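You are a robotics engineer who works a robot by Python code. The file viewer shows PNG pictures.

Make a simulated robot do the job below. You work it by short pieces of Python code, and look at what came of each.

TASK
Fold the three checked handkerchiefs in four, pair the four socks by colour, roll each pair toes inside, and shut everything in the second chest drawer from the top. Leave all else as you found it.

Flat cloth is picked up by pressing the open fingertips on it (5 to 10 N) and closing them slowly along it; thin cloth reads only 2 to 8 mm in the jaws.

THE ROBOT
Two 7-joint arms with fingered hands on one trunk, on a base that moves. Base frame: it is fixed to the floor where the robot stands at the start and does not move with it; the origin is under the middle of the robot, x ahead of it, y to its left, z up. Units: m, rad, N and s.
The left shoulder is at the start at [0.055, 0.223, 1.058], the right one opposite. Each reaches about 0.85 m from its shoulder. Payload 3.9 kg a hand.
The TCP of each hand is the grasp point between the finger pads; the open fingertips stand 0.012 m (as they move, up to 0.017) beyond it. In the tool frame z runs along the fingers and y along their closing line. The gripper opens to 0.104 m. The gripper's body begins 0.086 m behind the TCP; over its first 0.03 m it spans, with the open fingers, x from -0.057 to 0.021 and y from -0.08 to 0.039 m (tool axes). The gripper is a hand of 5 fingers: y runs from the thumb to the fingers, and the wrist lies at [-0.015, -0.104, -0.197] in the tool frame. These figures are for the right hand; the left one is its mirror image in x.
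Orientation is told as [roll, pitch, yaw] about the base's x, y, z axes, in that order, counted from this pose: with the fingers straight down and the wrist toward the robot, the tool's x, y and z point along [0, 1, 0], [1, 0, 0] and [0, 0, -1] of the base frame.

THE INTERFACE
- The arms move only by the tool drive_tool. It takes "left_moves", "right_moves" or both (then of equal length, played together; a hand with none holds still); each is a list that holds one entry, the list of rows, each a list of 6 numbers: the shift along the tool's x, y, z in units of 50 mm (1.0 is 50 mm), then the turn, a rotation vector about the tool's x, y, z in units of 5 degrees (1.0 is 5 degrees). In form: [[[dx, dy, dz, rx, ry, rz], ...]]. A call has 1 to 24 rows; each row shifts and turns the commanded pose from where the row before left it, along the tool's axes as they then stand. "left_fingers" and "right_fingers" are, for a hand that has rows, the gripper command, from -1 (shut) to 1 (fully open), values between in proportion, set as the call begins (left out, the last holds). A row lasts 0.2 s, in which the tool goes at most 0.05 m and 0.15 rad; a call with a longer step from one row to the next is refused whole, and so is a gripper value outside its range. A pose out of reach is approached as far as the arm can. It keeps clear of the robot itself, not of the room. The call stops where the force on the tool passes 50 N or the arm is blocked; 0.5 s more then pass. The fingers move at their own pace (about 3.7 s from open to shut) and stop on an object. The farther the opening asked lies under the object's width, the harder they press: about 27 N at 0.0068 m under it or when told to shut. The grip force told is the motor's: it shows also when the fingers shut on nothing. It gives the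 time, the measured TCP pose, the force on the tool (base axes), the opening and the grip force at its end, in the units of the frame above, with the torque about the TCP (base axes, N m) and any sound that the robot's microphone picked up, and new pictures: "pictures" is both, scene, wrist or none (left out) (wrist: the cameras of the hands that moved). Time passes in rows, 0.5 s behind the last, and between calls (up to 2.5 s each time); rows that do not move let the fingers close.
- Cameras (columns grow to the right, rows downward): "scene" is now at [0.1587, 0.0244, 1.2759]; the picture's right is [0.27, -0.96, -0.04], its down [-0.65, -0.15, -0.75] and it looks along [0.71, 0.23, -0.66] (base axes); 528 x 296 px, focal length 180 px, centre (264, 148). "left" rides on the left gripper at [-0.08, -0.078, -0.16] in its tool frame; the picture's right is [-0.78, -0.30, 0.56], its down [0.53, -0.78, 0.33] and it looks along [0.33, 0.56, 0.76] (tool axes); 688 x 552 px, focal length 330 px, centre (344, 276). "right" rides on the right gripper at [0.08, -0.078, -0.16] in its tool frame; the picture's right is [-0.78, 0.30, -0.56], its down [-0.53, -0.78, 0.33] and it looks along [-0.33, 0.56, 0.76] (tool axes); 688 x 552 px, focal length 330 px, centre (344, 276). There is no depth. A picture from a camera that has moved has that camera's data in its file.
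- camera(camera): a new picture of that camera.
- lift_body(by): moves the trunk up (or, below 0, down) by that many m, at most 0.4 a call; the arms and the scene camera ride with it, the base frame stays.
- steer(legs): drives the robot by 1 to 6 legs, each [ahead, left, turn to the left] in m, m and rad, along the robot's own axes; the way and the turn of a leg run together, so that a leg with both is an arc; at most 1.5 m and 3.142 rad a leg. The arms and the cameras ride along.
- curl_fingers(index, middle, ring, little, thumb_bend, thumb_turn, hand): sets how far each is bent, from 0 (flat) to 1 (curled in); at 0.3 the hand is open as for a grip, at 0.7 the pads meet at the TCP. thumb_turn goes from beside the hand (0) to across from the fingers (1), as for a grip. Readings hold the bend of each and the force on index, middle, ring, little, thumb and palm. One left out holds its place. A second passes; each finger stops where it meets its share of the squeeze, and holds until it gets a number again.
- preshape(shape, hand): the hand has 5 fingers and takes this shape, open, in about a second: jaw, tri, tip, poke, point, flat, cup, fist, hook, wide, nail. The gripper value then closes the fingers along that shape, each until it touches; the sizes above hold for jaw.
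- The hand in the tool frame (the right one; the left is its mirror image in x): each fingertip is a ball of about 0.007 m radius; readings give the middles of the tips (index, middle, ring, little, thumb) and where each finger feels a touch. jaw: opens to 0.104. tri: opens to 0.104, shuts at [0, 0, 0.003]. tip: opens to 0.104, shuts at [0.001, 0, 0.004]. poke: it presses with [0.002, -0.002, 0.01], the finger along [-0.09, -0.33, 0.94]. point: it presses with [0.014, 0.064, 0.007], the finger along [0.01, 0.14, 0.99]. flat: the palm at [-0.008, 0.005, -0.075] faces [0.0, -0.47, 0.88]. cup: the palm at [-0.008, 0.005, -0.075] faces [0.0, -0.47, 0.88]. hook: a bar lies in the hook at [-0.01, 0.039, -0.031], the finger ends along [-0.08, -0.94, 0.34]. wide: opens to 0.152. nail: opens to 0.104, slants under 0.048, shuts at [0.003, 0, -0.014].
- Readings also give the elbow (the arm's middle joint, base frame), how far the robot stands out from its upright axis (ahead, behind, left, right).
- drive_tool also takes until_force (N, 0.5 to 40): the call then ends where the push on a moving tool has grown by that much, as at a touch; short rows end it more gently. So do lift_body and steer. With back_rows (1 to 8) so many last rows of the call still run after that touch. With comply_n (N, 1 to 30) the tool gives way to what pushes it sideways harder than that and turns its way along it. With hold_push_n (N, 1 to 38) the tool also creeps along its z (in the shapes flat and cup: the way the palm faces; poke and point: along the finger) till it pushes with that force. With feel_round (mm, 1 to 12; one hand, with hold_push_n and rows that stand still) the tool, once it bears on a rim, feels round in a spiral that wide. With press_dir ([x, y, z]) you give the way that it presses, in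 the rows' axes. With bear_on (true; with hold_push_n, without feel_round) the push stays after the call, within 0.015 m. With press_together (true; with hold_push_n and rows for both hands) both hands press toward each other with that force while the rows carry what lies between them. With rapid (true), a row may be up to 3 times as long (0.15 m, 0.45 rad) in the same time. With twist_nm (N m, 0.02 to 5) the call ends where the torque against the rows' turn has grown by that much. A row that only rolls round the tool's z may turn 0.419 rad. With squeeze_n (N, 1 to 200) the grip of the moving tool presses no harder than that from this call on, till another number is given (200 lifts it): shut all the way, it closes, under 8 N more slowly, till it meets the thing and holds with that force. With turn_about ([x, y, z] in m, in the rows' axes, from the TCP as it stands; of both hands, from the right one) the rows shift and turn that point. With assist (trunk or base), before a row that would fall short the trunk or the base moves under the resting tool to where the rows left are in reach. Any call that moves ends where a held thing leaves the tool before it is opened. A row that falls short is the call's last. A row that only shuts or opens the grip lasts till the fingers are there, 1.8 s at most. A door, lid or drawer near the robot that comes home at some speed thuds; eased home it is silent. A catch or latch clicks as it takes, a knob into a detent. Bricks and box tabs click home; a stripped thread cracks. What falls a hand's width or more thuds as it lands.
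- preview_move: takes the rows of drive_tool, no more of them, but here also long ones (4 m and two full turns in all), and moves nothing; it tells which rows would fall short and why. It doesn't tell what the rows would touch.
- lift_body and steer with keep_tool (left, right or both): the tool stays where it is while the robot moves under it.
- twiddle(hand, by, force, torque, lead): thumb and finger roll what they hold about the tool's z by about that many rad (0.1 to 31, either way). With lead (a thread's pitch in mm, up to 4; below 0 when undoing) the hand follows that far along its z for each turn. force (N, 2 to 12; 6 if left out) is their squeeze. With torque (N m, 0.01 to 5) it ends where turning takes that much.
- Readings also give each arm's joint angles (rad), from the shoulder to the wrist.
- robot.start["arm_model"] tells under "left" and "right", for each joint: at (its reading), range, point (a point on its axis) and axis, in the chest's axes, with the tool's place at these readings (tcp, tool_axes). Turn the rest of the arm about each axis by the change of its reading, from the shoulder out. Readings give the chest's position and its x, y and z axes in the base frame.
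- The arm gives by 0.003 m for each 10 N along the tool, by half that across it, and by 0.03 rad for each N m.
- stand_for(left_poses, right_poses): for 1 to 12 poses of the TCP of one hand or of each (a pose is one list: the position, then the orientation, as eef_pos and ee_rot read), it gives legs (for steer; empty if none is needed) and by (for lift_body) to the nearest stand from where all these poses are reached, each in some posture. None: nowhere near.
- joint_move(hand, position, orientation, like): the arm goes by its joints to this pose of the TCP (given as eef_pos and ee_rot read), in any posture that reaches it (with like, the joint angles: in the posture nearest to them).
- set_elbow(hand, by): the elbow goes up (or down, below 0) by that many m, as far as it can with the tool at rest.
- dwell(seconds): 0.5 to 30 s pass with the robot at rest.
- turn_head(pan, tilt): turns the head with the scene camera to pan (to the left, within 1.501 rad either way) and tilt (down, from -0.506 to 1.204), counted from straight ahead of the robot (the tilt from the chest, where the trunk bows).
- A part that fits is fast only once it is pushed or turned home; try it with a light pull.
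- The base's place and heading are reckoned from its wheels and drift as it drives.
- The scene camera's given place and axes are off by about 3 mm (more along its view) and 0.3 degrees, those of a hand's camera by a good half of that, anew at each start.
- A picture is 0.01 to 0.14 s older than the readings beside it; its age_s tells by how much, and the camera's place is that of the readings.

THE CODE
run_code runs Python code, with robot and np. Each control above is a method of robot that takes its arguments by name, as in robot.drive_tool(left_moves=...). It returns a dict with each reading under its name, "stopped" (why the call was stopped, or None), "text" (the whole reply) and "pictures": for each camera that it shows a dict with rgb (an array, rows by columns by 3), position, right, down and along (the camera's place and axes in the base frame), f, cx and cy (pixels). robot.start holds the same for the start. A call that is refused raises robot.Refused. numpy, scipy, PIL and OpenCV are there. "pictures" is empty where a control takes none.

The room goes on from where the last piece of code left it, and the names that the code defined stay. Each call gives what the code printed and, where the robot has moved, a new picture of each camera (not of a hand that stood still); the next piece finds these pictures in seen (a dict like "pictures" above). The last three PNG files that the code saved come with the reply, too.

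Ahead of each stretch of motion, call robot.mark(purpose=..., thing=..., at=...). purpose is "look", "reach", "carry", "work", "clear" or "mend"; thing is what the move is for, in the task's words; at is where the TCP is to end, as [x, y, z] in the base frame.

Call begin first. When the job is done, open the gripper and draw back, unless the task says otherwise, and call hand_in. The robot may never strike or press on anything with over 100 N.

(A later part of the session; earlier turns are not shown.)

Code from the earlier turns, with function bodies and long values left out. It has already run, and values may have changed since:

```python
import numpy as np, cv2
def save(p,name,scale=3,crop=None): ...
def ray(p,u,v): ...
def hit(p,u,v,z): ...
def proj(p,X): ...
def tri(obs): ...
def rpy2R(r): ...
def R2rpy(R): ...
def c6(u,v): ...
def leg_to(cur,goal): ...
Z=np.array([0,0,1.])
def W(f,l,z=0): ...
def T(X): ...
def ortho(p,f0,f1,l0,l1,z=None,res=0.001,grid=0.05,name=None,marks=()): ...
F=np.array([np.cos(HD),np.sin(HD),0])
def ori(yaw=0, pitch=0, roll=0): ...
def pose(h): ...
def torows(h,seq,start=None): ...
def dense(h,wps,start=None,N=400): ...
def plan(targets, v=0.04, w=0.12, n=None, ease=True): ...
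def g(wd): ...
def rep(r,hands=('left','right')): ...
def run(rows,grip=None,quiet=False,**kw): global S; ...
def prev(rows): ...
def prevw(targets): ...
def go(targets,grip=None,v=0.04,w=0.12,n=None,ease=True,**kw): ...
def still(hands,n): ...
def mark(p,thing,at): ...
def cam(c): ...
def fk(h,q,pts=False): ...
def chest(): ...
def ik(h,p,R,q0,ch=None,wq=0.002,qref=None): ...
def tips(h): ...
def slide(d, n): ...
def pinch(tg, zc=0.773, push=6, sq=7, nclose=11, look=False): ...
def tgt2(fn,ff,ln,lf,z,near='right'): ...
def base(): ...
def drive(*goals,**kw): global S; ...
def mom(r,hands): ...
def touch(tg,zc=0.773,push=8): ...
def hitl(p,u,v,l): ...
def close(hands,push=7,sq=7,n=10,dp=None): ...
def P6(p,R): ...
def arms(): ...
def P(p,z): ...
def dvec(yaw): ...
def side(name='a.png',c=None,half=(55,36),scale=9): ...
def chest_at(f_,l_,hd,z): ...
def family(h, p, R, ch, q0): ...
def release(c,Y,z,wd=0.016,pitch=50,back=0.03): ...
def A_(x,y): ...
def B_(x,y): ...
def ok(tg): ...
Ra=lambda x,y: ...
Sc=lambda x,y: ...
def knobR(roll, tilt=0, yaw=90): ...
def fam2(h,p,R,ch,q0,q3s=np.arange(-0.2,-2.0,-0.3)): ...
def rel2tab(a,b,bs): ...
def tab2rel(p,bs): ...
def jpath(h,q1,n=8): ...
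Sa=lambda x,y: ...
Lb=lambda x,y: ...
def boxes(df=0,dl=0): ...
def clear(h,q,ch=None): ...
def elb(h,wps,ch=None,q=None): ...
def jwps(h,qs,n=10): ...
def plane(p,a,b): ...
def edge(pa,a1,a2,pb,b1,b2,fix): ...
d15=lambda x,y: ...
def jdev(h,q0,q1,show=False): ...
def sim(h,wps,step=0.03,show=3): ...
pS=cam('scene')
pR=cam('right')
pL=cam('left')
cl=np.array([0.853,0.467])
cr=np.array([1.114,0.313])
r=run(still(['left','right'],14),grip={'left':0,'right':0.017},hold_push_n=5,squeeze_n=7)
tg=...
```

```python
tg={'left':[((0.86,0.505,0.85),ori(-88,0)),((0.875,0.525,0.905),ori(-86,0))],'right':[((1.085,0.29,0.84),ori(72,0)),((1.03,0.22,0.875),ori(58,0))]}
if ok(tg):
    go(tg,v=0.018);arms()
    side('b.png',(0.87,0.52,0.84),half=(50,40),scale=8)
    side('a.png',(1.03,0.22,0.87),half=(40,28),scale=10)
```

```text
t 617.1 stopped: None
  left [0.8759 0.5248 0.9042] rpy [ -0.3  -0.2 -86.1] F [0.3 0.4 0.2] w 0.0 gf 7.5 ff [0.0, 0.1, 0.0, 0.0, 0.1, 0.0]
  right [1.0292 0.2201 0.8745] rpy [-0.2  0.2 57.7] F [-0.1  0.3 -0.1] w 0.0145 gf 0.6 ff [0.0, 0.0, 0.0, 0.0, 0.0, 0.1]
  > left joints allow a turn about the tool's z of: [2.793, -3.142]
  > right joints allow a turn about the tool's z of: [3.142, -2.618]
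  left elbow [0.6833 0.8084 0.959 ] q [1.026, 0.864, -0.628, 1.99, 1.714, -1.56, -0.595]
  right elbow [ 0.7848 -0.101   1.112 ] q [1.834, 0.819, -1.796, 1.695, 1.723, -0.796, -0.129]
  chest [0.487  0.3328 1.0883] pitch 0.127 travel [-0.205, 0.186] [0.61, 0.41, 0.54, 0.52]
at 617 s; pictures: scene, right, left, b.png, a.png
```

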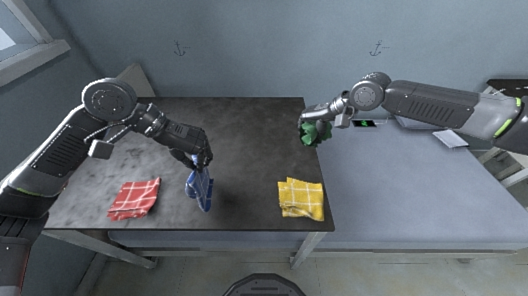

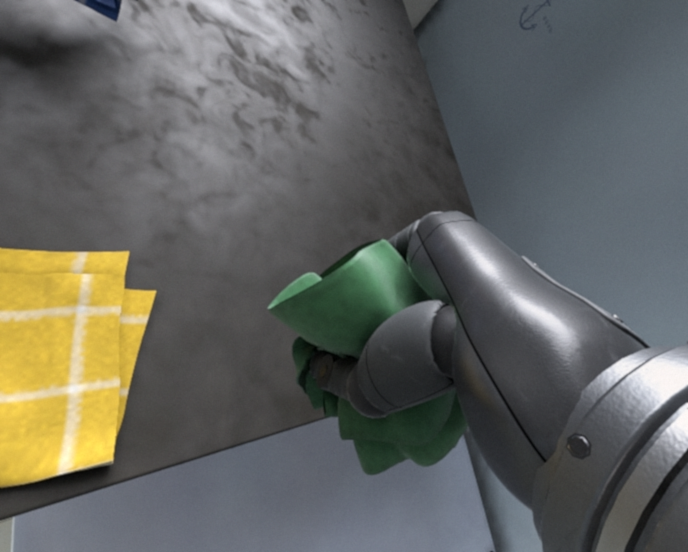

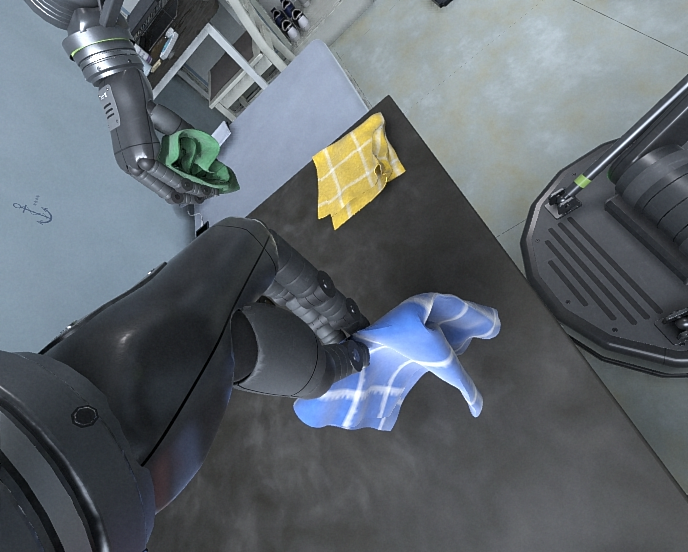

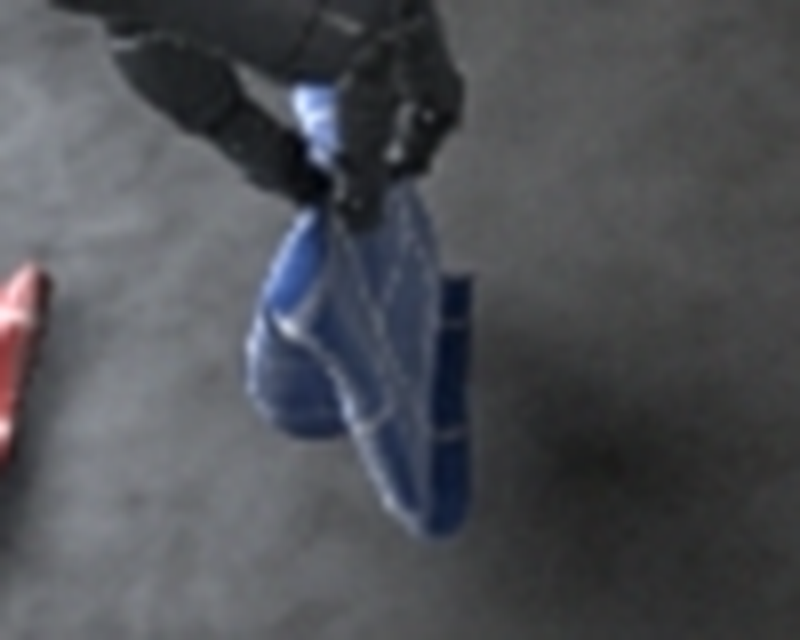

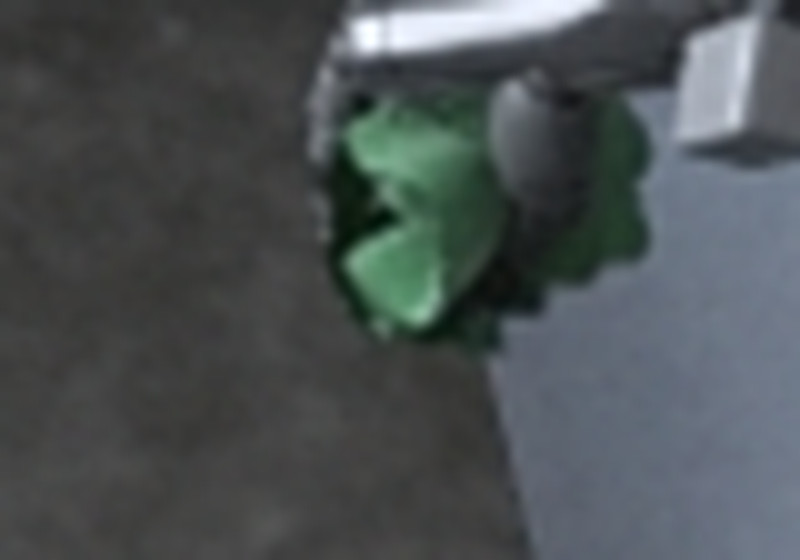

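```python
bsD=np.array([0.037,0.319,106.6]);bs0=np.array(base())
def at_stand(p,yaw,bs): 
    q=rel2tab(*tab2rel(p,bs),bs0);return (q[0],q[1],p[2]),yaw-bs[2]+bs0[2]
pl1,yl=at_stand((-0.285,0.69,0.915),88,bsD);pr1,yr=at_stand((-0.01,0.735,0.83),105,bsD);print(pl1,yl,pr1,yr)
pr1=(pr1[0],pr1[1],0.86)
tg={'left':[(pl1,ori(yl,8))],'right':[(pr1,ori(yr,8))]}
elb('left',tg['left']);elb('right',tg['right']);print(ok(tg))
```

```text
(np.float64(0.9156811572279184), np.float64(0.5558317827495859), 0.915) -15.620619465319724 (np.float64(0.8946553230892138), np.float64(0.27796866123330466), 0.83) 1.3793805346802763
  left [0.916 0.556 0.915] err 0.000 0.00 elbow [0.652 0.796 0.908] q [ 0.76  0.81 -0.37  2.34  0.85 -1.62  0.55] (0.478, 'elbow', 'top')
  right [0.895 0.278 0.86 ] err 0.000 0.00 elbow [ 0.827 -0.037  1.046] q [ 1.57  0.58 -1.62  2.37  0.64 -1.74  1.75] (0.731, 'cam', 'front')
True
at 618 s; pictures: scene
```

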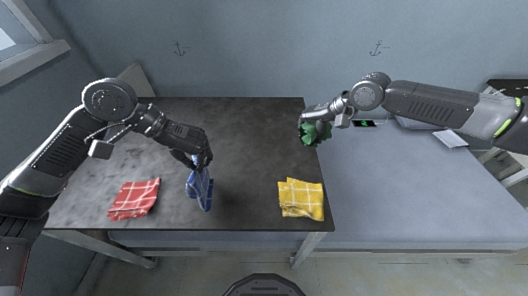

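```python
BX=boxes();BX['left']=(np.array([-0.65,0.56,0.53]),np.array([-0.627,0.96,0.672]));BX['right']=(np.array([0.063,0.56,0.53]),np.array([0.09,0.96,0.672]))
bsD=np.array([0.04,0.245,106.0]);ch=chest_at(*bsD,1.088)
pl1,yl=at_stand((-0.285,0.68,0.915),70,bsD);pr1,yr=at_stand((-0.005,0.72,0.86),125,bsD);print(pl1,yl,pr1,yr)
tg={'left':[(pl1,ori(yl,5))],'right':[(pr1,ori(yr,3))]}
qL=elb('left',tg['left']);qR=elb('right',tg['right']);print(ok(tg))
print('at the drawer')
elb('left',[((-0.285,0.68,0.915),ori(70,5)),((-0.28,0.71,0.80),ori(82,-3)),((-0.275,0.70,0.69),ori(90,-8)),((-0.275,0.74,0.63),ori(90,-8)),((-0.275,0.79,0.578),ori(90,-6))],ch,qL)
elb('right',[((-0.005,0.72,0.86),ori(125,3)),((-0.015,0.76,0.72),ori(108,-3)),((-0.02,0.79,0.62),ori(100,-2)),((-0.02,0.79,0.574),ori(100,0))],ch,qR)
```

```text
(np.float64(0.9763254431812388), np.float64(0.5488928019734595), 0.915) -33.020619465319726 (np.float64(0.9522125308220208), np.float64(0.26707980110664953), 0.86) 21.97938053468027
  left [0.976 0.549 0.915] err 0.000 0.00 elbow [0.688 0.797 0.943] q [ 0.98  0.81 -0.55  1.99  1.12 -1.42  0.18] (0.514, 'elbow', 'top')
  right [0.952 0.267 0.86 ] err 0.000 0.00 elbow [ 0.798 -0.087  1.071] q [ 1.65  0.77 -1.63  2.17  0.84 -1.21  1.21] (0.792, 'cam', 'front')
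True
at the drawer
  left [-0.285  0.68   0.915] err 0.000 0.00 elbow [-0.463  0.344  0.943] q [ 0.97  0.83 -0.54  2.01  1.13 -1.42  0.19] (0.116, 'hand', 'top')
  left [-0.28  0.71  0.8 ] err 0.000 0.00 elbow [-0.43   0.361  0.902] q [ 0.88  0.69 -0.71  1.85  0.82 -1.38  0.34] (0.095, 'hand', 'chest')
  left [-0.275  0.7    0.69 ] err 0.000 0.00 elbow [-0.405  0.346  0.865] q [ 0.73  0.61 -0.79  1.71  0.63 -1.27  0.46] (0.091, 'hand', 'front')
  left [-0.275  0.74   0.63 ] err 0.000 0.00 elbow [-0.374  0.373  0.852] q [ 0.76  0.49 -0.83  1.41  0.59 -1.1   0.37] (0.064, 'fore', 'front')
  left [-0.275  0.79   0.578] err 0.000 0.00 elbow [-0.333  0.414  0.852] q [ 0.83  0.32 -0.86  1.02  0.59 -0.87  0.25] (0.033, 'fore', 'front')
  right [-0.005  0.72   0.86 ] err 0.000 0.00 elbow [0.375 0.655 1.07 ] q [ 1.65  0.76 -1.63  2.18  0.84 -1.23  1.23] (0.065, 'hand', 'top')
  right [-0.015  0.76   0.72 ] err 0.000 0.00 elbow [0.322 0.662 0.998] q [ 1.4   0.58 -1.72  1.83  0.64 -1.22  1.46] (0.039, 'hand', 'chest')
  right [-0.02  0.79  0.62] err 0.000 0.00 elbow [0.285 0.65  0.944] q [ 1.23  0.45 -1.76  1.51  0.48 -1.1   1.58] (0.03, 'hand', 'right')
  right [-0.02   0.79   0.574] err 0.000 0.00 elbow [0.273 0.638 0.918] q [ 1.15  0.4  -1.78  1.39  0.36 -1.02  1.65] (0.019, 'hand', 'right')
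at 618 s; pictures: scene
```

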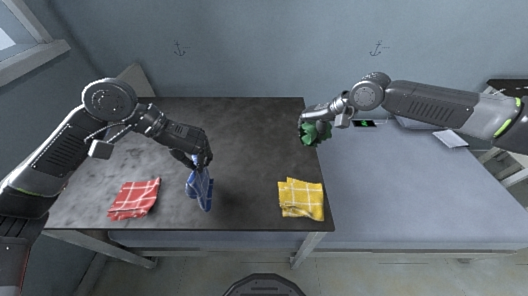

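```python
mark('carry','green roll and blue handkerchief',(-0.275,0.79,0.578))
go(tg,v=0.03,w=0.11,quiet=True)
r=robot.turn_head(pan=0.1,tilt=0.85);S=dict(r)
r=drive((0.19,0.16,42),(0.06,0.18,96),(0.04,0.245,106));rep(r,['left','right']);arms()
pS=cam('scene');pR=cam('right');pL=cam('left');save(pS,'s.png',2.5)
for nm,X in {'k1r':(-0.082,0.842,0.83),'k1l':(-0.478,0.842,0.83),'k2r':(-0.087,0.532,0.633),'k2l':(-0.483,0.532,0.633),'br':(0.065,0.942,0.56),'bl':(-0.626,0.942,0.56)}.items(): print(nm,proj(pS,W(*X))*2.5,proj(pL,W(*X)),proj(pR,W(*X)))
```

```text
base [  0.0315   0.2508 103.5335] None [0.56, 0.41, 0.54, 0.5]
t 628.0 stopped: None
  left [-0.269   0.6994  0.9163] rpy [ 0.1 -5.3 67.1] F [-0.3  0.  -0.1] w 0.0 gf 6.8 ff [0.0, 0.1, 0.0, 0.0, 0.0, 0.0]
  right [0.0128 0.7261 0.8607] rpy [  0.2  -3.2 122.3] F [-0.2  0.1 -0.2] w 0.0139 gf 0.4 ff [0.0, 0.0, 0.1, 0.0, 0.1, 0.1]
  left elbow [-0.472   0.3659  0.96  ] q [1.025, 0.864, -0.63, 2.0, 1.152, -1.363, 0.211]
  right elbow [0.3859 0.6365 1.114 ] q [1.827, 0.749, -1.84, 2.171, 0.859, -1.096, 1.318]
  chest [0.0307 0.2557 1.0895] pitch 0.125 travel [-0.206, 0.185] [0.56, 0.41, 0.54, 0.5]
k1r [719.5703 276.0791] [438.3292 133.3876] [349.1627 193.2145]
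k1l [476.7427 220.6404] [208.952  423.9015] [ 132.4432 -161.3238]
k2r [647.0426 525.0116] [815.7736 384.4504] [-102.3478  429.0648]
k2l [412.0748 443.228 ] [488.3556 730.8797] [-348.5114  -38.612 ]
br [791.7168 358.9952] [507.8235 163.723 ] [338.6264 346.538 ]
bl [485.3739 280.4365] [273.1501 452.2367] [136.945    8.2786]
at 628 s; pictures: scene, right, left, s.png
```

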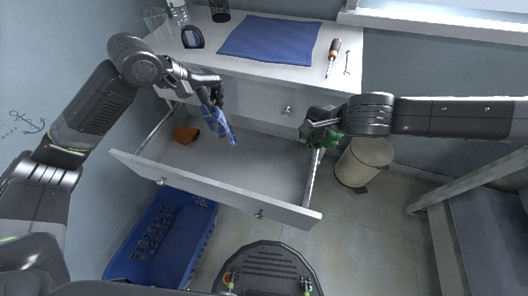

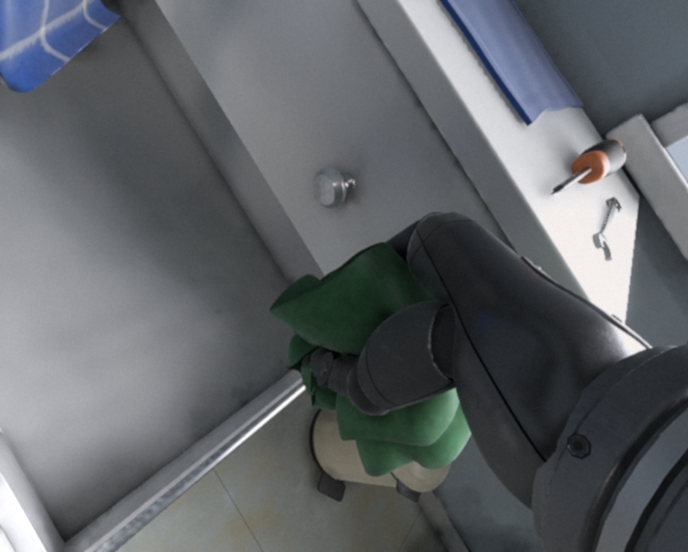

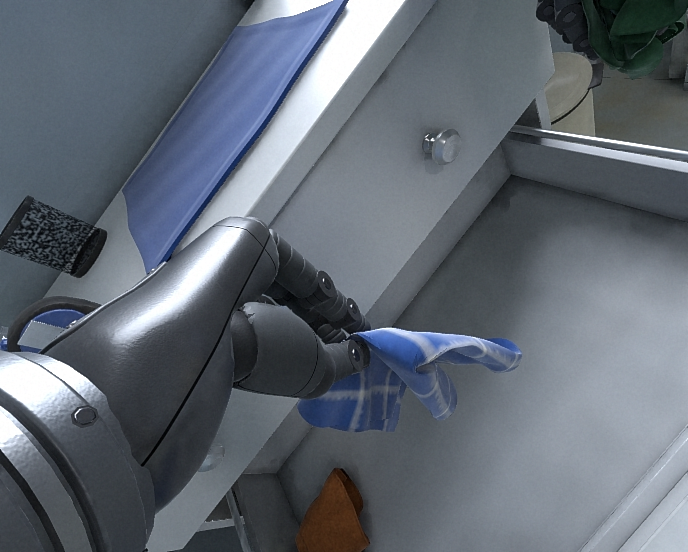

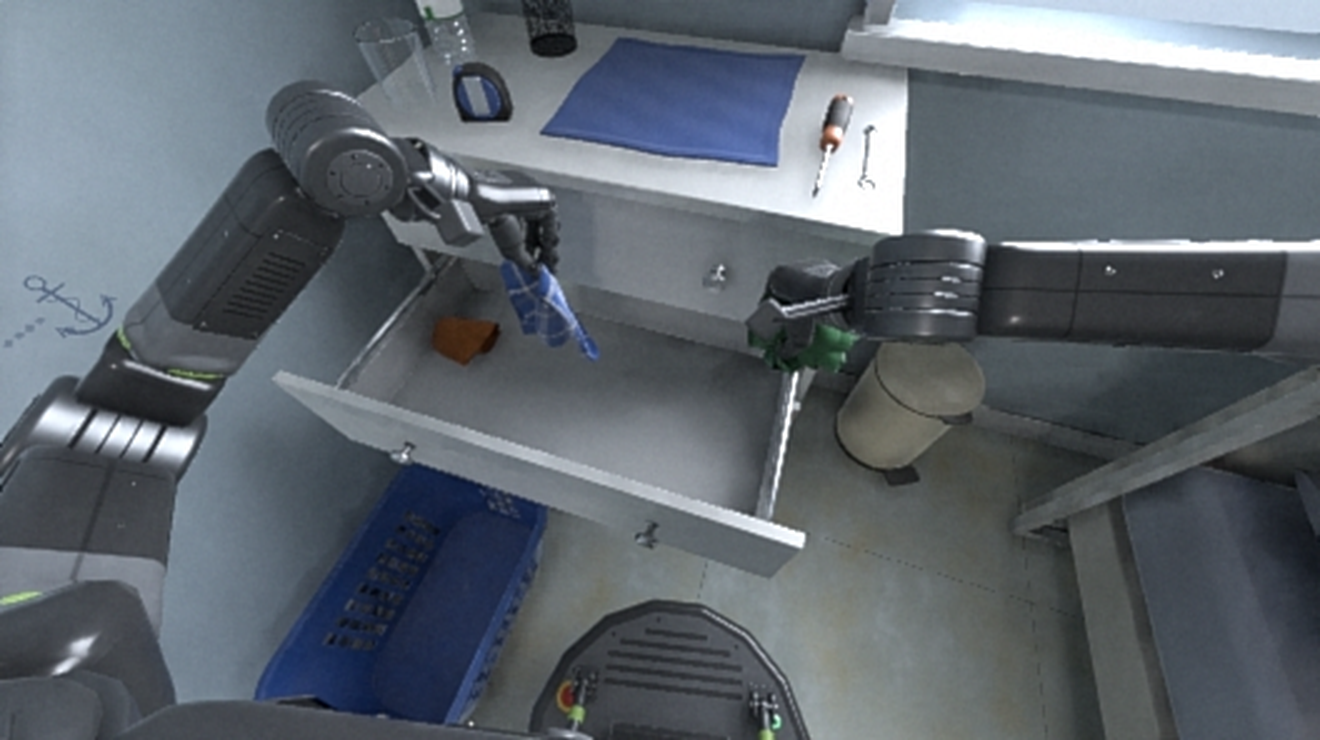

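```python
import inspect
pS=cam('scene');pL=cam('left');pR=cam('right')
save(pS,'s.png',2);save(pL,'l.png',1.5);save(pR,'r.png',1.5)
print(base()); print(BX)
```

```text
[  0.0315   0.2508 103.5335]
{'front': (array([-0.665,  0.556,  0.53 ]), array([0.1  , 0.576, 0.737])), 'left': (array([-0.65,  0.56,  0.53]), array([-0.627,  0.96 ,  0.672])), 'right': (array([0.063, 0.56 , 0.53 ]), array([0.09 , 0.96 , 0.672])), 'chest': (array([-0.67 ,  0.863,  0.738]), array([0.1 , 1.3 , 0.95])), 'top': (array([-0.68,  0.85,  0.92]), array([0.115, 1.3  , 0.95 ])), 'k1r': (array([-0.1  ,  0.833,  0.812]), array([-0.062,  0.87 ,  0.85 ])), 'k1l': (array([-0.497,  0.833,  0.812]), array([-0.459,  0.87 ,  0.85 ]))}
at 631 s; pictures: s.png, l.png, r.png
```

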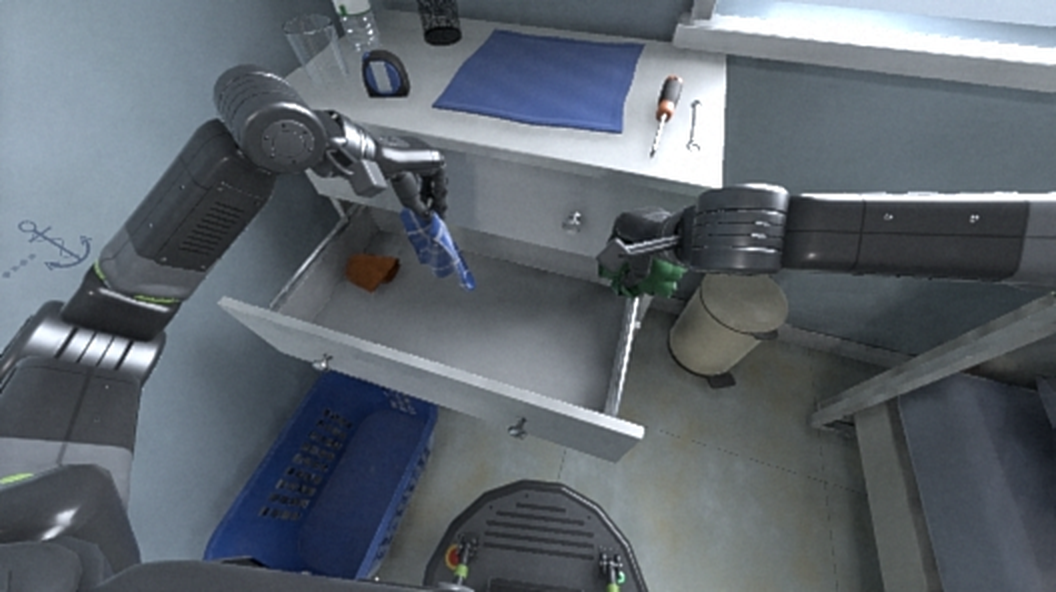

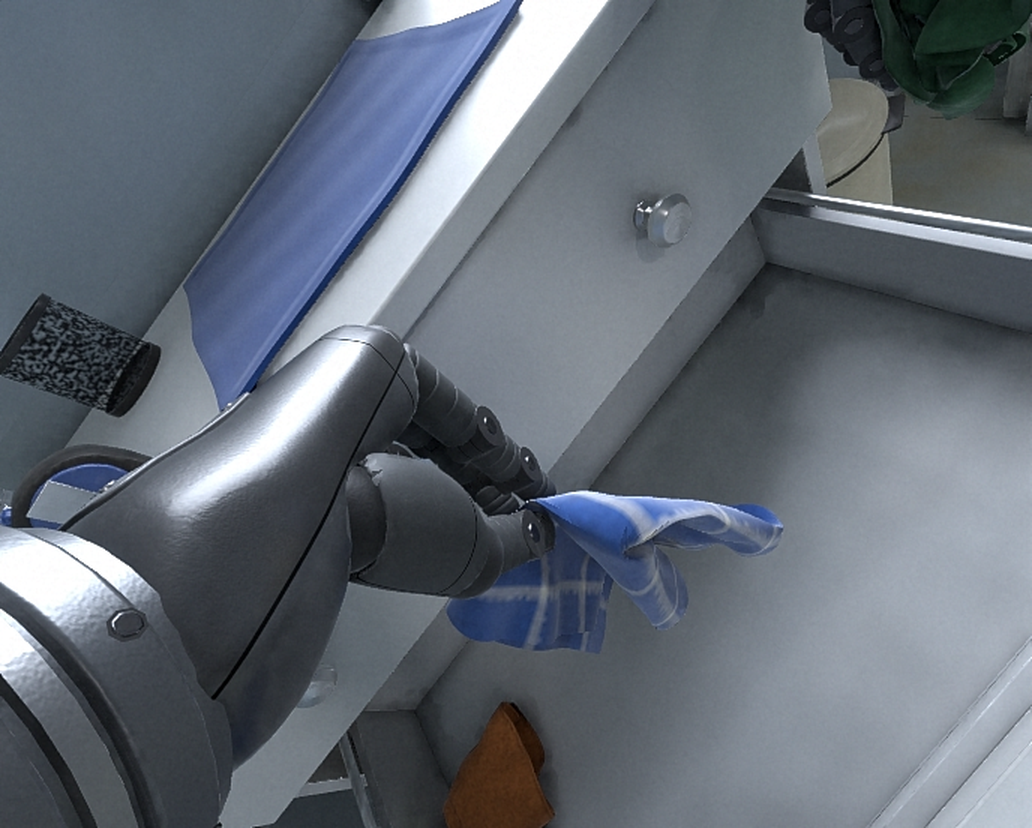

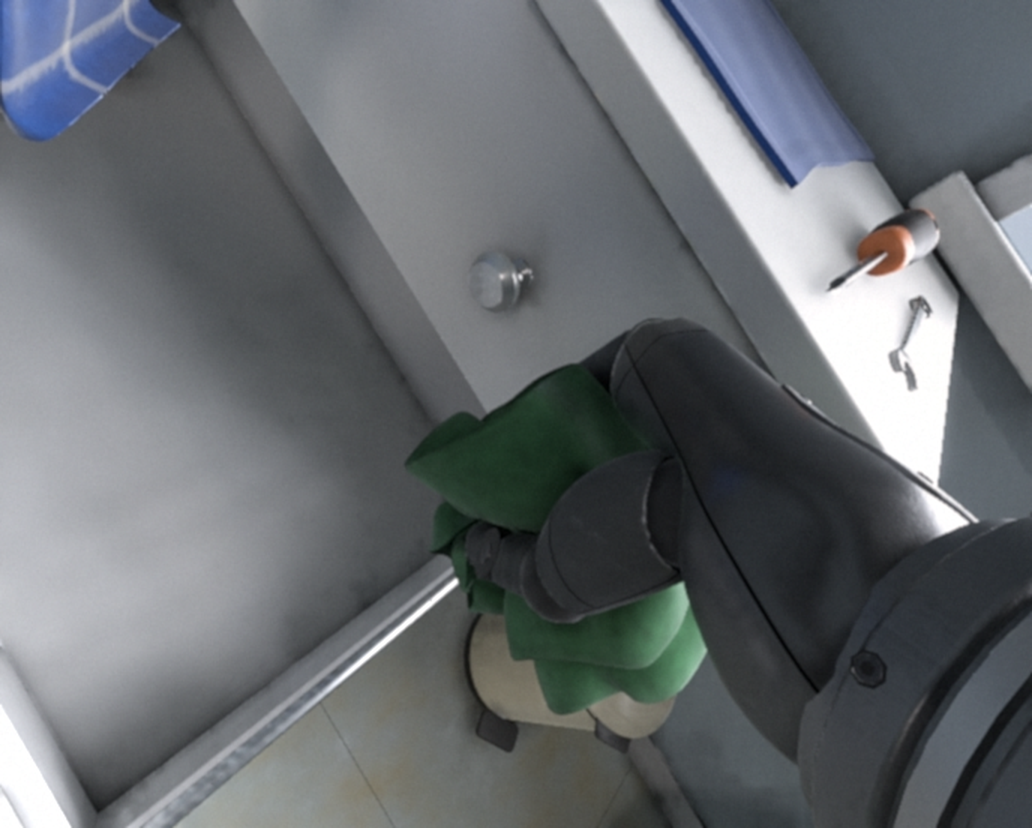

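```python
print(tri([(pL,452,147),(pR,325,190)]))
print(tri([(pL,445,147),(pR,331,188)]))
print(tri([(pL,452,147),(pR,325,190),(pS,286,111)]))
# floor corners
print('back right floor',hit(pL,766/1.5,263/1.5,0.56))
print('back left floor',hit(pL,417/1.5,711/1.5,0.56))
print('front right floor',hit(pR,96/1.5,812/1.5,0.56))
print('front top corners',hit(pS,222/2,299/2,0.737),hit(pS,643/2,428/2,0.737),hit(pS,640/2,437/2,0.737))
print('orange',hit(pS,372/2,272/2,0.59),hit(pL,500/1.5,780/1.5,0.59))
save(pL,'l.png',3,crop=(280,290,560,480))
save(pR,'r.png',3,crop=(250,220,520,500))
print(tips('left'));print(tips('right'))
```

```text
(array([ 0.8182, -0.0765,  0.8288]), [array([-0.4, -0.4]), array([-0.7,  0.3])])
(array([ 0.8274, -0.0774,  0.8273]), [array([-0.5, -0.6]), array([-0.9,  0.4])])
(array([ 0.8232, -0.0794,  0.8305]), [array([-4.1, -4.3]), array([ 5.9, -0.2]), array([-1.6,  2.7])])
back right floor [ 0.8934 -0.232   0.56  ]
back left floor [1.013  0.4388 0.56  ]
front right floor [ 0.5449 -0.1677  0.56  ]
front top corners [0.6616 0.5428 0.737 ] [ 0.5225 -0.2143  0.737 ] [ 0.5092 -0.2093  0.737 ]
orange [0.8587 0.3855 0.59  ] [0.8594 0.3886 0.59  ]
[[-0.2609  0.7007  0.9117]
 [-0.2776  0.7083  0.9113]
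 [-0.2945  0.7106  0.9148]
 [-0.3083  0.717   0.9283]
 [-0.2727  0.6902  0.9121]]
[[0.0023 0.7328 0.8573]
 [0.0155 0.7421 0.8569]
 [0.0317 0.7466 0.8596]
 [0.0446 0.7565 0.8726]
 [0.0207 0.7106 0.8568]]
at 631 s; pictures: l.png, r.png
```

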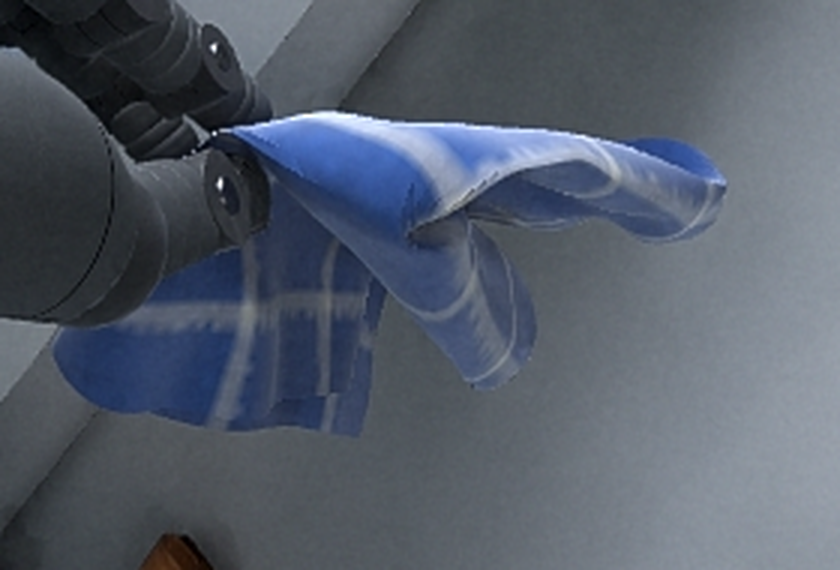

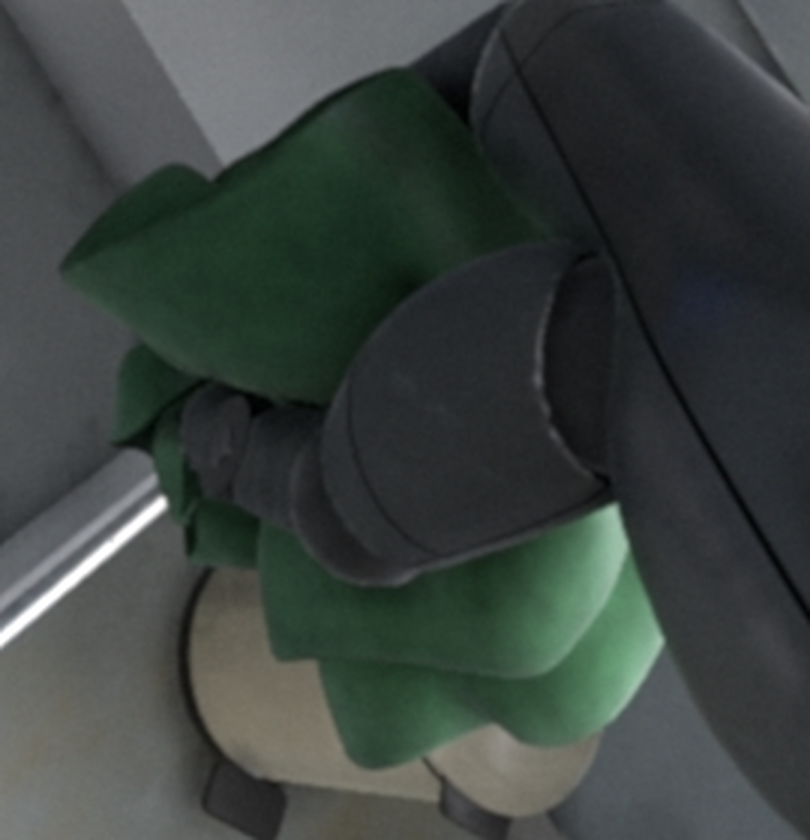

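```python
print('knob face',T(tri([(pL,452,147),(pR,325,190)])[0]))
print('knob rim',T(tri([(pL,445,147),(pR,331,188)])[0]))
print('back right floor',T(hit(pL,766/1.5,263/1.5,0.56)))
print('back left floor',T(hit(pL,417/1.5,711/1.5,0.56)))
print('front right floor',T(hit(pR,96/1.5,812/1.5,0.56)))
print('front top corners',T(hit(pS,222/2,299/2,0.737)),T(hit(pS,643/2,428/2,0.737)),T(hit(pS,640/2,437/2,0.737)))
print('orange',T(hit(pS,372/2,272/2,0.59)),T(hit(pL,500/1.5,780/1.5,0.59)))
for h in ('left','right'):
    print(h,pose(h)[0],np.round(pose(h)[1],2))
print(S.keys())
```

```text
knob face [-0.091   0.8167  0.8288]
knob rim [-0.092   0.8259  0.8273]
back right floor [0.046  0.9219 0.56  ]
back left floor [-0.6352  0.903   0.56  ]
front right floor [0.0538 0.5676 0.56  ]
front top corners [-0.6656  0.5378  0.737 ] [0.1038 0.5551 0.737 ] [0.1017 0.5411 0.737 ]
orange [-0.5516  0.7627  0.59  ] [-0.5548  0.7627  0.59  ]
left [0.7394 0.1216 0.9163] [[ 0.57  0.82  0.08]
 [ 0.82 -0.57 -0.05]
 [ 0.    0.09 -1.  ]]
right [ 0.7084 -0.1598  0.8607] [[-0.35  0.93  0.05]
 [ 0.94  0.35  0.02]
 [ 0.    0.06 -1.  ]]
dict_keys(['stopped', 'text', 'time_s', 'left_eef_pos', 'left_ee_rot', 'left_wrist_force', 'left_moment', 'left_gripper_width', 'left_gripper_force', 'left_shape', 'left_bend', 'left_finger forces', 'left_fingertips', 'left_joint angles', 'left_elbow', 'right_eef_pos', 'right_ee_rot', 'right_wrist_force', 'right_moment', 'right_gripper_width', 'right_gripper_force', 'right_shape', 'right_bend', 'right_finger forces', 'right_fingertips', 'right_joint angles', 'right_elbow', 'trunk travel left (down, up)', 'robot x, y, heading', 'stands out', 'chest position', 'chest axes', 'head pan, tilt', 'pictures'])
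at 631 s; pictures: none, as the robot has not moved
```

```python
BX=boxes(-0.01,-0.02)
print(BX['front'])
X,e=tri([(pS,236,143),(pL,521,354)]);print(T(X),e)
X,e=tri([(pS,236,143),(pL,521,354),(pR,25,92)]);print(T(X),e)
X,e=tri([(pL,521,354),(pR,25,92)]);print(T(X),e)
L=[((-0.28,0.675,0.80),ori(82,-2)),((-0.285,0.655,0.705),ori(90,-6)),((-0.285,0.715,0.635),ori(90,-6)),((-0.285,0.775,0.578),ori(90,-5))]
R=[((-0.02,0.735,0.74),ori(110,-3)),((-0.03,0.755,0.65),ori(102,-3)),((-0.03,0.765,0.60),ori(100,-2)),((-0.03,0.775,0.574),ori(100,-1))]
print(ok({'left':L}),ok({'right':R}),ok({'left':L,'right':R}))
print(elb('left',L));print(elb('right',R))
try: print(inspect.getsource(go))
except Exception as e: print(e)
```

```text
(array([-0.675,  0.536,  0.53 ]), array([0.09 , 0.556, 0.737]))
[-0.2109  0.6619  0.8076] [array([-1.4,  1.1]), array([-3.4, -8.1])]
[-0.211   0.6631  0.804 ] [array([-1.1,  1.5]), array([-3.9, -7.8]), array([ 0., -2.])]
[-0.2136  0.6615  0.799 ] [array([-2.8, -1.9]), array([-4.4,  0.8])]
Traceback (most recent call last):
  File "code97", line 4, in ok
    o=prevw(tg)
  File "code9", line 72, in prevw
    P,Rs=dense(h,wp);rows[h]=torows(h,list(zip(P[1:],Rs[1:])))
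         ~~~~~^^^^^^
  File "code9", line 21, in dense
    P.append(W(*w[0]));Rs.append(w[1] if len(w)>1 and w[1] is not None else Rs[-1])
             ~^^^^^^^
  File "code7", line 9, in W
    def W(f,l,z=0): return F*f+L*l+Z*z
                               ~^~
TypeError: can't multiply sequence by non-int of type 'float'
at 631 s; pictures: none, as the robot has not moved
```

```python
wL=L;wR=R
L=np.cross(Z,F);print(F,L,Z)
print(T(pose('left')[0]),T(pose('right')[0]))
import types
for n,fn in list(globals().items()):
    if isinstance(fn,types.FunctionType) and fn.__globals__ is globals():
        names=set(fn.__code__.co_names)
        for c in fn.__code__.co_consts:
            if hasattr(c,'co_names'): names|=set(c.co_names)
        bad=names&{'R','X','e','n','h','fn','pS','pL','pR','wL','wR'}
        if bad: print(n,bad)
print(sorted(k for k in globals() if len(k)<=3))
```

```text
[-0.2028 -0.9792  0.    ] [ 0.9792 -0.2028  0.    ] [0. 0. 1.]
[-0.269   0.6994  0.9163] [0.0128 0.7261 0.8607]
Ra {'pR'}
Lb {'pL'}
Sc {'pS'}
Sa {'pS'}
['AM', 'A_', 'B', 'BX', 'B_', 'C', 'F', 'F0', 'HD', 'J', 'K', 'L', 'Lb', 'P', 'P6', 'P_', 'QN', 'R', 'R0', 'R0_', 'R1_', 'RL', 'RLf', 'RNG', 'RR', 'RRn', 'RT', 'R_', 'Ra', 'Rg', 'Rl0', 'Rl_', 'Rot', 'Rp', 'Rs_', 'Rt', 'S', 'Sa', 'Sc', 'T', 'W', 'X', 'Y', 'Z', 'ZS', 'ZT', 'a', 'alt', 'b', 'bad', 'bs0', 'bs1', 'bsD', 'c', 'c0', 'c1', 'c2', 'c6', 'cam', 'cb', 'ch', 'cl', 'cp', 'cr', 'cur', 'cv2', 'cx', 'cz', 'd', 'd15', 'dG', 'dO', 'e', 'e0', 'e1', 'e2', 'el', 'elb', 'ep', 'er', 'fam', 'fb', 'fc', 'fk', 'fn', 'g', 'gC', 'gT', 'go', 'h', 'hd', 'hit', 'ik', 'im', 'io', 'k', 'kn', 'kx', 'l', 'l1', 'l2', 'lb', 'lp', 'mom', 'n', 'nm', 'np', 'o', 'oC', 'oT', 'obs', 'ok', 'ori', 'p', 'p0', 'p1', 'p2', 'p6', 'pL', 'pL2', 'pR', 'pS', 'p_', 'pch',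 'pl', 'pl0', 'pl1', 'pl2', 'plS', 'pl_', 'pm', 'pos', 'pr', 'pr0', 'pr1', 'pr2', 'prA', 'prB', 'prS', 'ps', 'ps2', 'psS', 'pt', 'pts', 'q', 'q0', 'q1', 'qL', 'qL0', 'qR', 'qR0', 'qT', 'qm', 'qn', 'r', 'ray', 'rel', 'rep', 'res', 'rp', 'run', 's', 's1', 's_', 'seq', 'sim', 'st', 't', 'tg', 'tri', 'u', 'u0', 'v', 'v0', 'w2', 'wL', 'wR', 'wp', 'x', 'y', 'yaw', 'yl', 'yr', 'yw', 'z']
at 631 s; pictures: none, as the robot has not moved
```

```python
print(ok({'left':wL}),ok({'right':wR}),ok({'left':wL,'right':wR}))
print(elb('left',wL));print(elb('right',wR))
# side-on estimate of the hanging cloth
for nm,(a_,b_) in {'c1':((521,354),(25,92)),}.items(): pass
save(pS,'s.png',7,crop=(185,85,265,160))
save(pR,'r.png',5,crop=(0,0,140,110))
```

```text
True True True
  left [-0.28   0.675  0.8  ] err 0.000 0.00 elbow [-0.464  0.333  0.92 ] q [ 0.79  0.87 -0.72  2.03  0.84 -1.32  0.48] (0.111, 'hand', 'chest')
  left [-0.285  0.655  0.705] err 0.000 0.00 elbow [-0.45   0.309  0.889] q [ 0.62  0.83 -0.78  1.95  0.63 -1.23  0.61] (0.086, 'hand', 'front')
  left [-0.285  0.715  0.635] err 0.000 0.00 elbow [-0.41   0.35   0.863] q [ 0.68  0.65 -0.85  1.58  0.58 -1.06  0.49] (0.067, 'fore', 'front')
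  left [-0.285  0.775  0.578] err 0.000 0.00 elbow [-0.364  0.4    0.853] q [ 0.77  0.45 -0.89  1.16  0.59 -0.85  0.35] (0.033, 'fore', 'front')
[ 0.7732  0.4505 -0.8891  1.1625  0.5891 -0.8542  0.3505]
  right [-0.02   0.735  0.74 ] err 0.000 0.00 elbow [0.312 0.661 1.044] q [ 1.58  0.51 -1.9   1.9   0.71 -1.16  1.56] (0.042, 'hand', 'k1r')
  right [-0.03   0.755  0.65 ] err 0.000 0.00 elbow [0.276 0.655 0.987] q [ 1.4   0.39 -1.93  1.63  0.57 -1.11  1.69] (0.036, 'hand', 'chest')
  right [-0.03   0.765  0.6  ] err 0.000 0.00 elbow [0.26  0.645 0.957] q [ 1.3   0.33 -1.95  1.47  0.49 -1.04  1.73] (0.032, 'hand', 'right')
  right [-0.03   0.775  0.574] err 0.000 0.00 elbow [0.251 0.639 0.942] q [ 1.25  0.3  -1.96  1.36  0.44 -0.98  1.74] (0.028, 'hand', 'right')
[ 1.2518  0.2983 -1.9642  1.3615  0.445  -0.9759  1.7445]
at 633 s; pictures: scene, s.png, r.png
```

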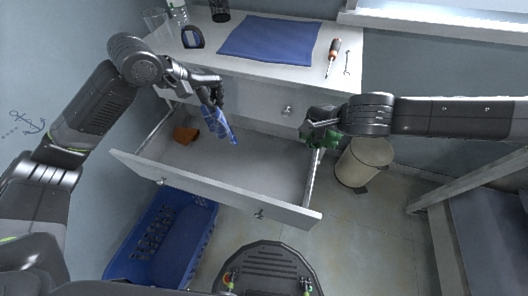

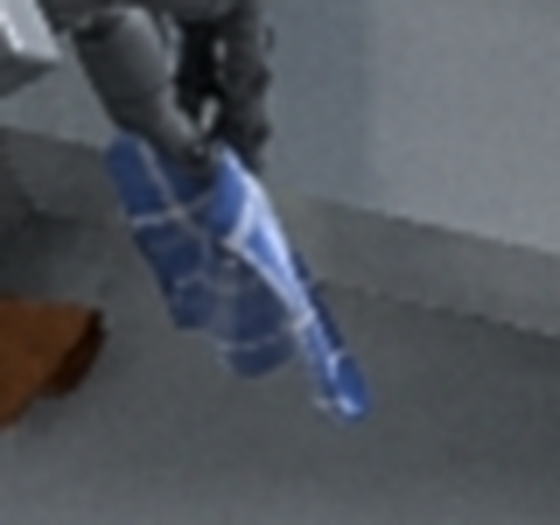

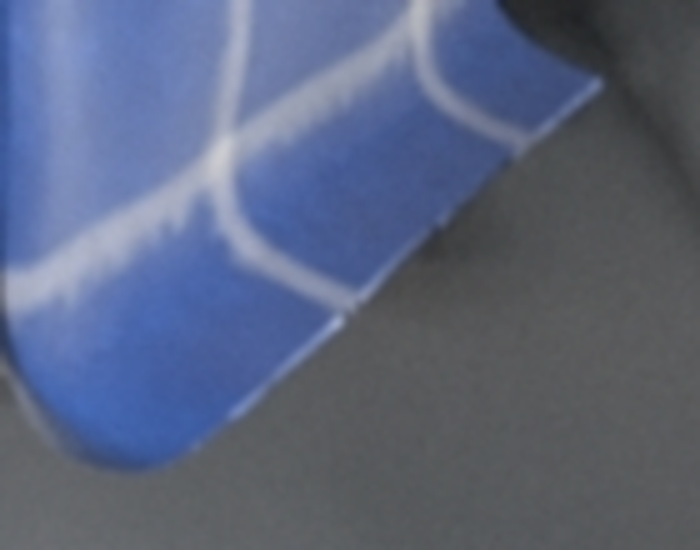

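```python
wL=[((-0.28,0.665,0.80),ori(82,-2)),((-0.285,0.635,0.70),ori(90,-6))]
wR=[((-0.02,0.735,0.76),ori(112,-3)),((-0.03,0.745,0.66),ori(103,-3))]
wL2=[((-0.285,0.69,0.655),ori(90,-6)),((-0.285,0.735,0.615),ori(90,-6)),((-0.285,0.775,0.578),ori(90,-5))]
wR2=[((-0.03,0.755,0.61),ori(100,-2)),((-0.03,0.762,0.587),ori(100,-2)),((-0.03,0.775,0.575),ori(100,-1))]
assert ok({'left':wL+wL2,'right':wR+wR2})
elb('left',wL+wL2)
mark('carry','blue handkerchief and green sock roll into the second drawer',(-0.285,0.775,0.578))
r=go({'left':wL,'right':wR},v=0.035)
pL=cam('left');pR=cam('right');pS=cam('scene')
save(pL,'l.png',1.5);save(pR,'r.png',1.5);save(pS,'s.png',4,crop=(100,60,380,240))
```

```text
left [-0.28   0.665  0.8  ] err 0.000 0.00 elbow [-0.467  0.325  0.922] q [ 0.77  0.89 -0.71  2.07  0.84 -1.32  0.49] (0.121, 'hand', 'chest')
  left [-0.285  0.635  0.7  ] err 0.000 0.00 elbow [-0.455  0.292  0.892] q [ 0.57  0.87 -0.77  2.01  0.62 -1.21  0.63] (0.074, 'hand', 'front')
  left [-0.285  0.69   0.655] err 0.000 0.00 elbow [-0.425  0.331  0.869] q [ 0.64  0.72 -0.82  1.73  0.58 -1.12  0.54] (0.069, 'hand', 'front')
  left [-0.285  0.735  0.615] err 0.000 0.00 elbow [-0.396  0.366  0.857] q [ 0.71  0.58 -0.86  1.45  0.58 -1.    0.44] (0.054, 'fore', 'front')
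  left [-0.285  0.775  0.578] err 0.000 0.00 elbow [-0.364  0.4    0.852] q [ 0.77  0.45 -0.89  1.16  0.59 -0.86  0.35] (0.033, 'fore', 'front')
t 635.5 stopped: None
  left [-0.2849  0.6364  0.7002] rpy [-0.3  5.9 90.2] F [-0.8  0.9  0.4] w 0.0 gf 6.7 ff [0.0, 0.0, 0.1, 0.1, 0.1, 0.1]
  right [-0.0301  0.7448  0.6595] rpy [ -0.2   3.1 103.3] F [-0.4  0.  -0.2] w 0.0139 gf 0.7 ff [0.0, 0.0, 0.0, 0.0, 0.1, 0.1]
  > left joints allow a turn about the tool's z of: [3.491, -1.047]
  > right joints allow a turn about the tool's z of: [2.443, -1.047]
at 636 s; pictures: scene, right, left, l.png, r.png, s.png
```

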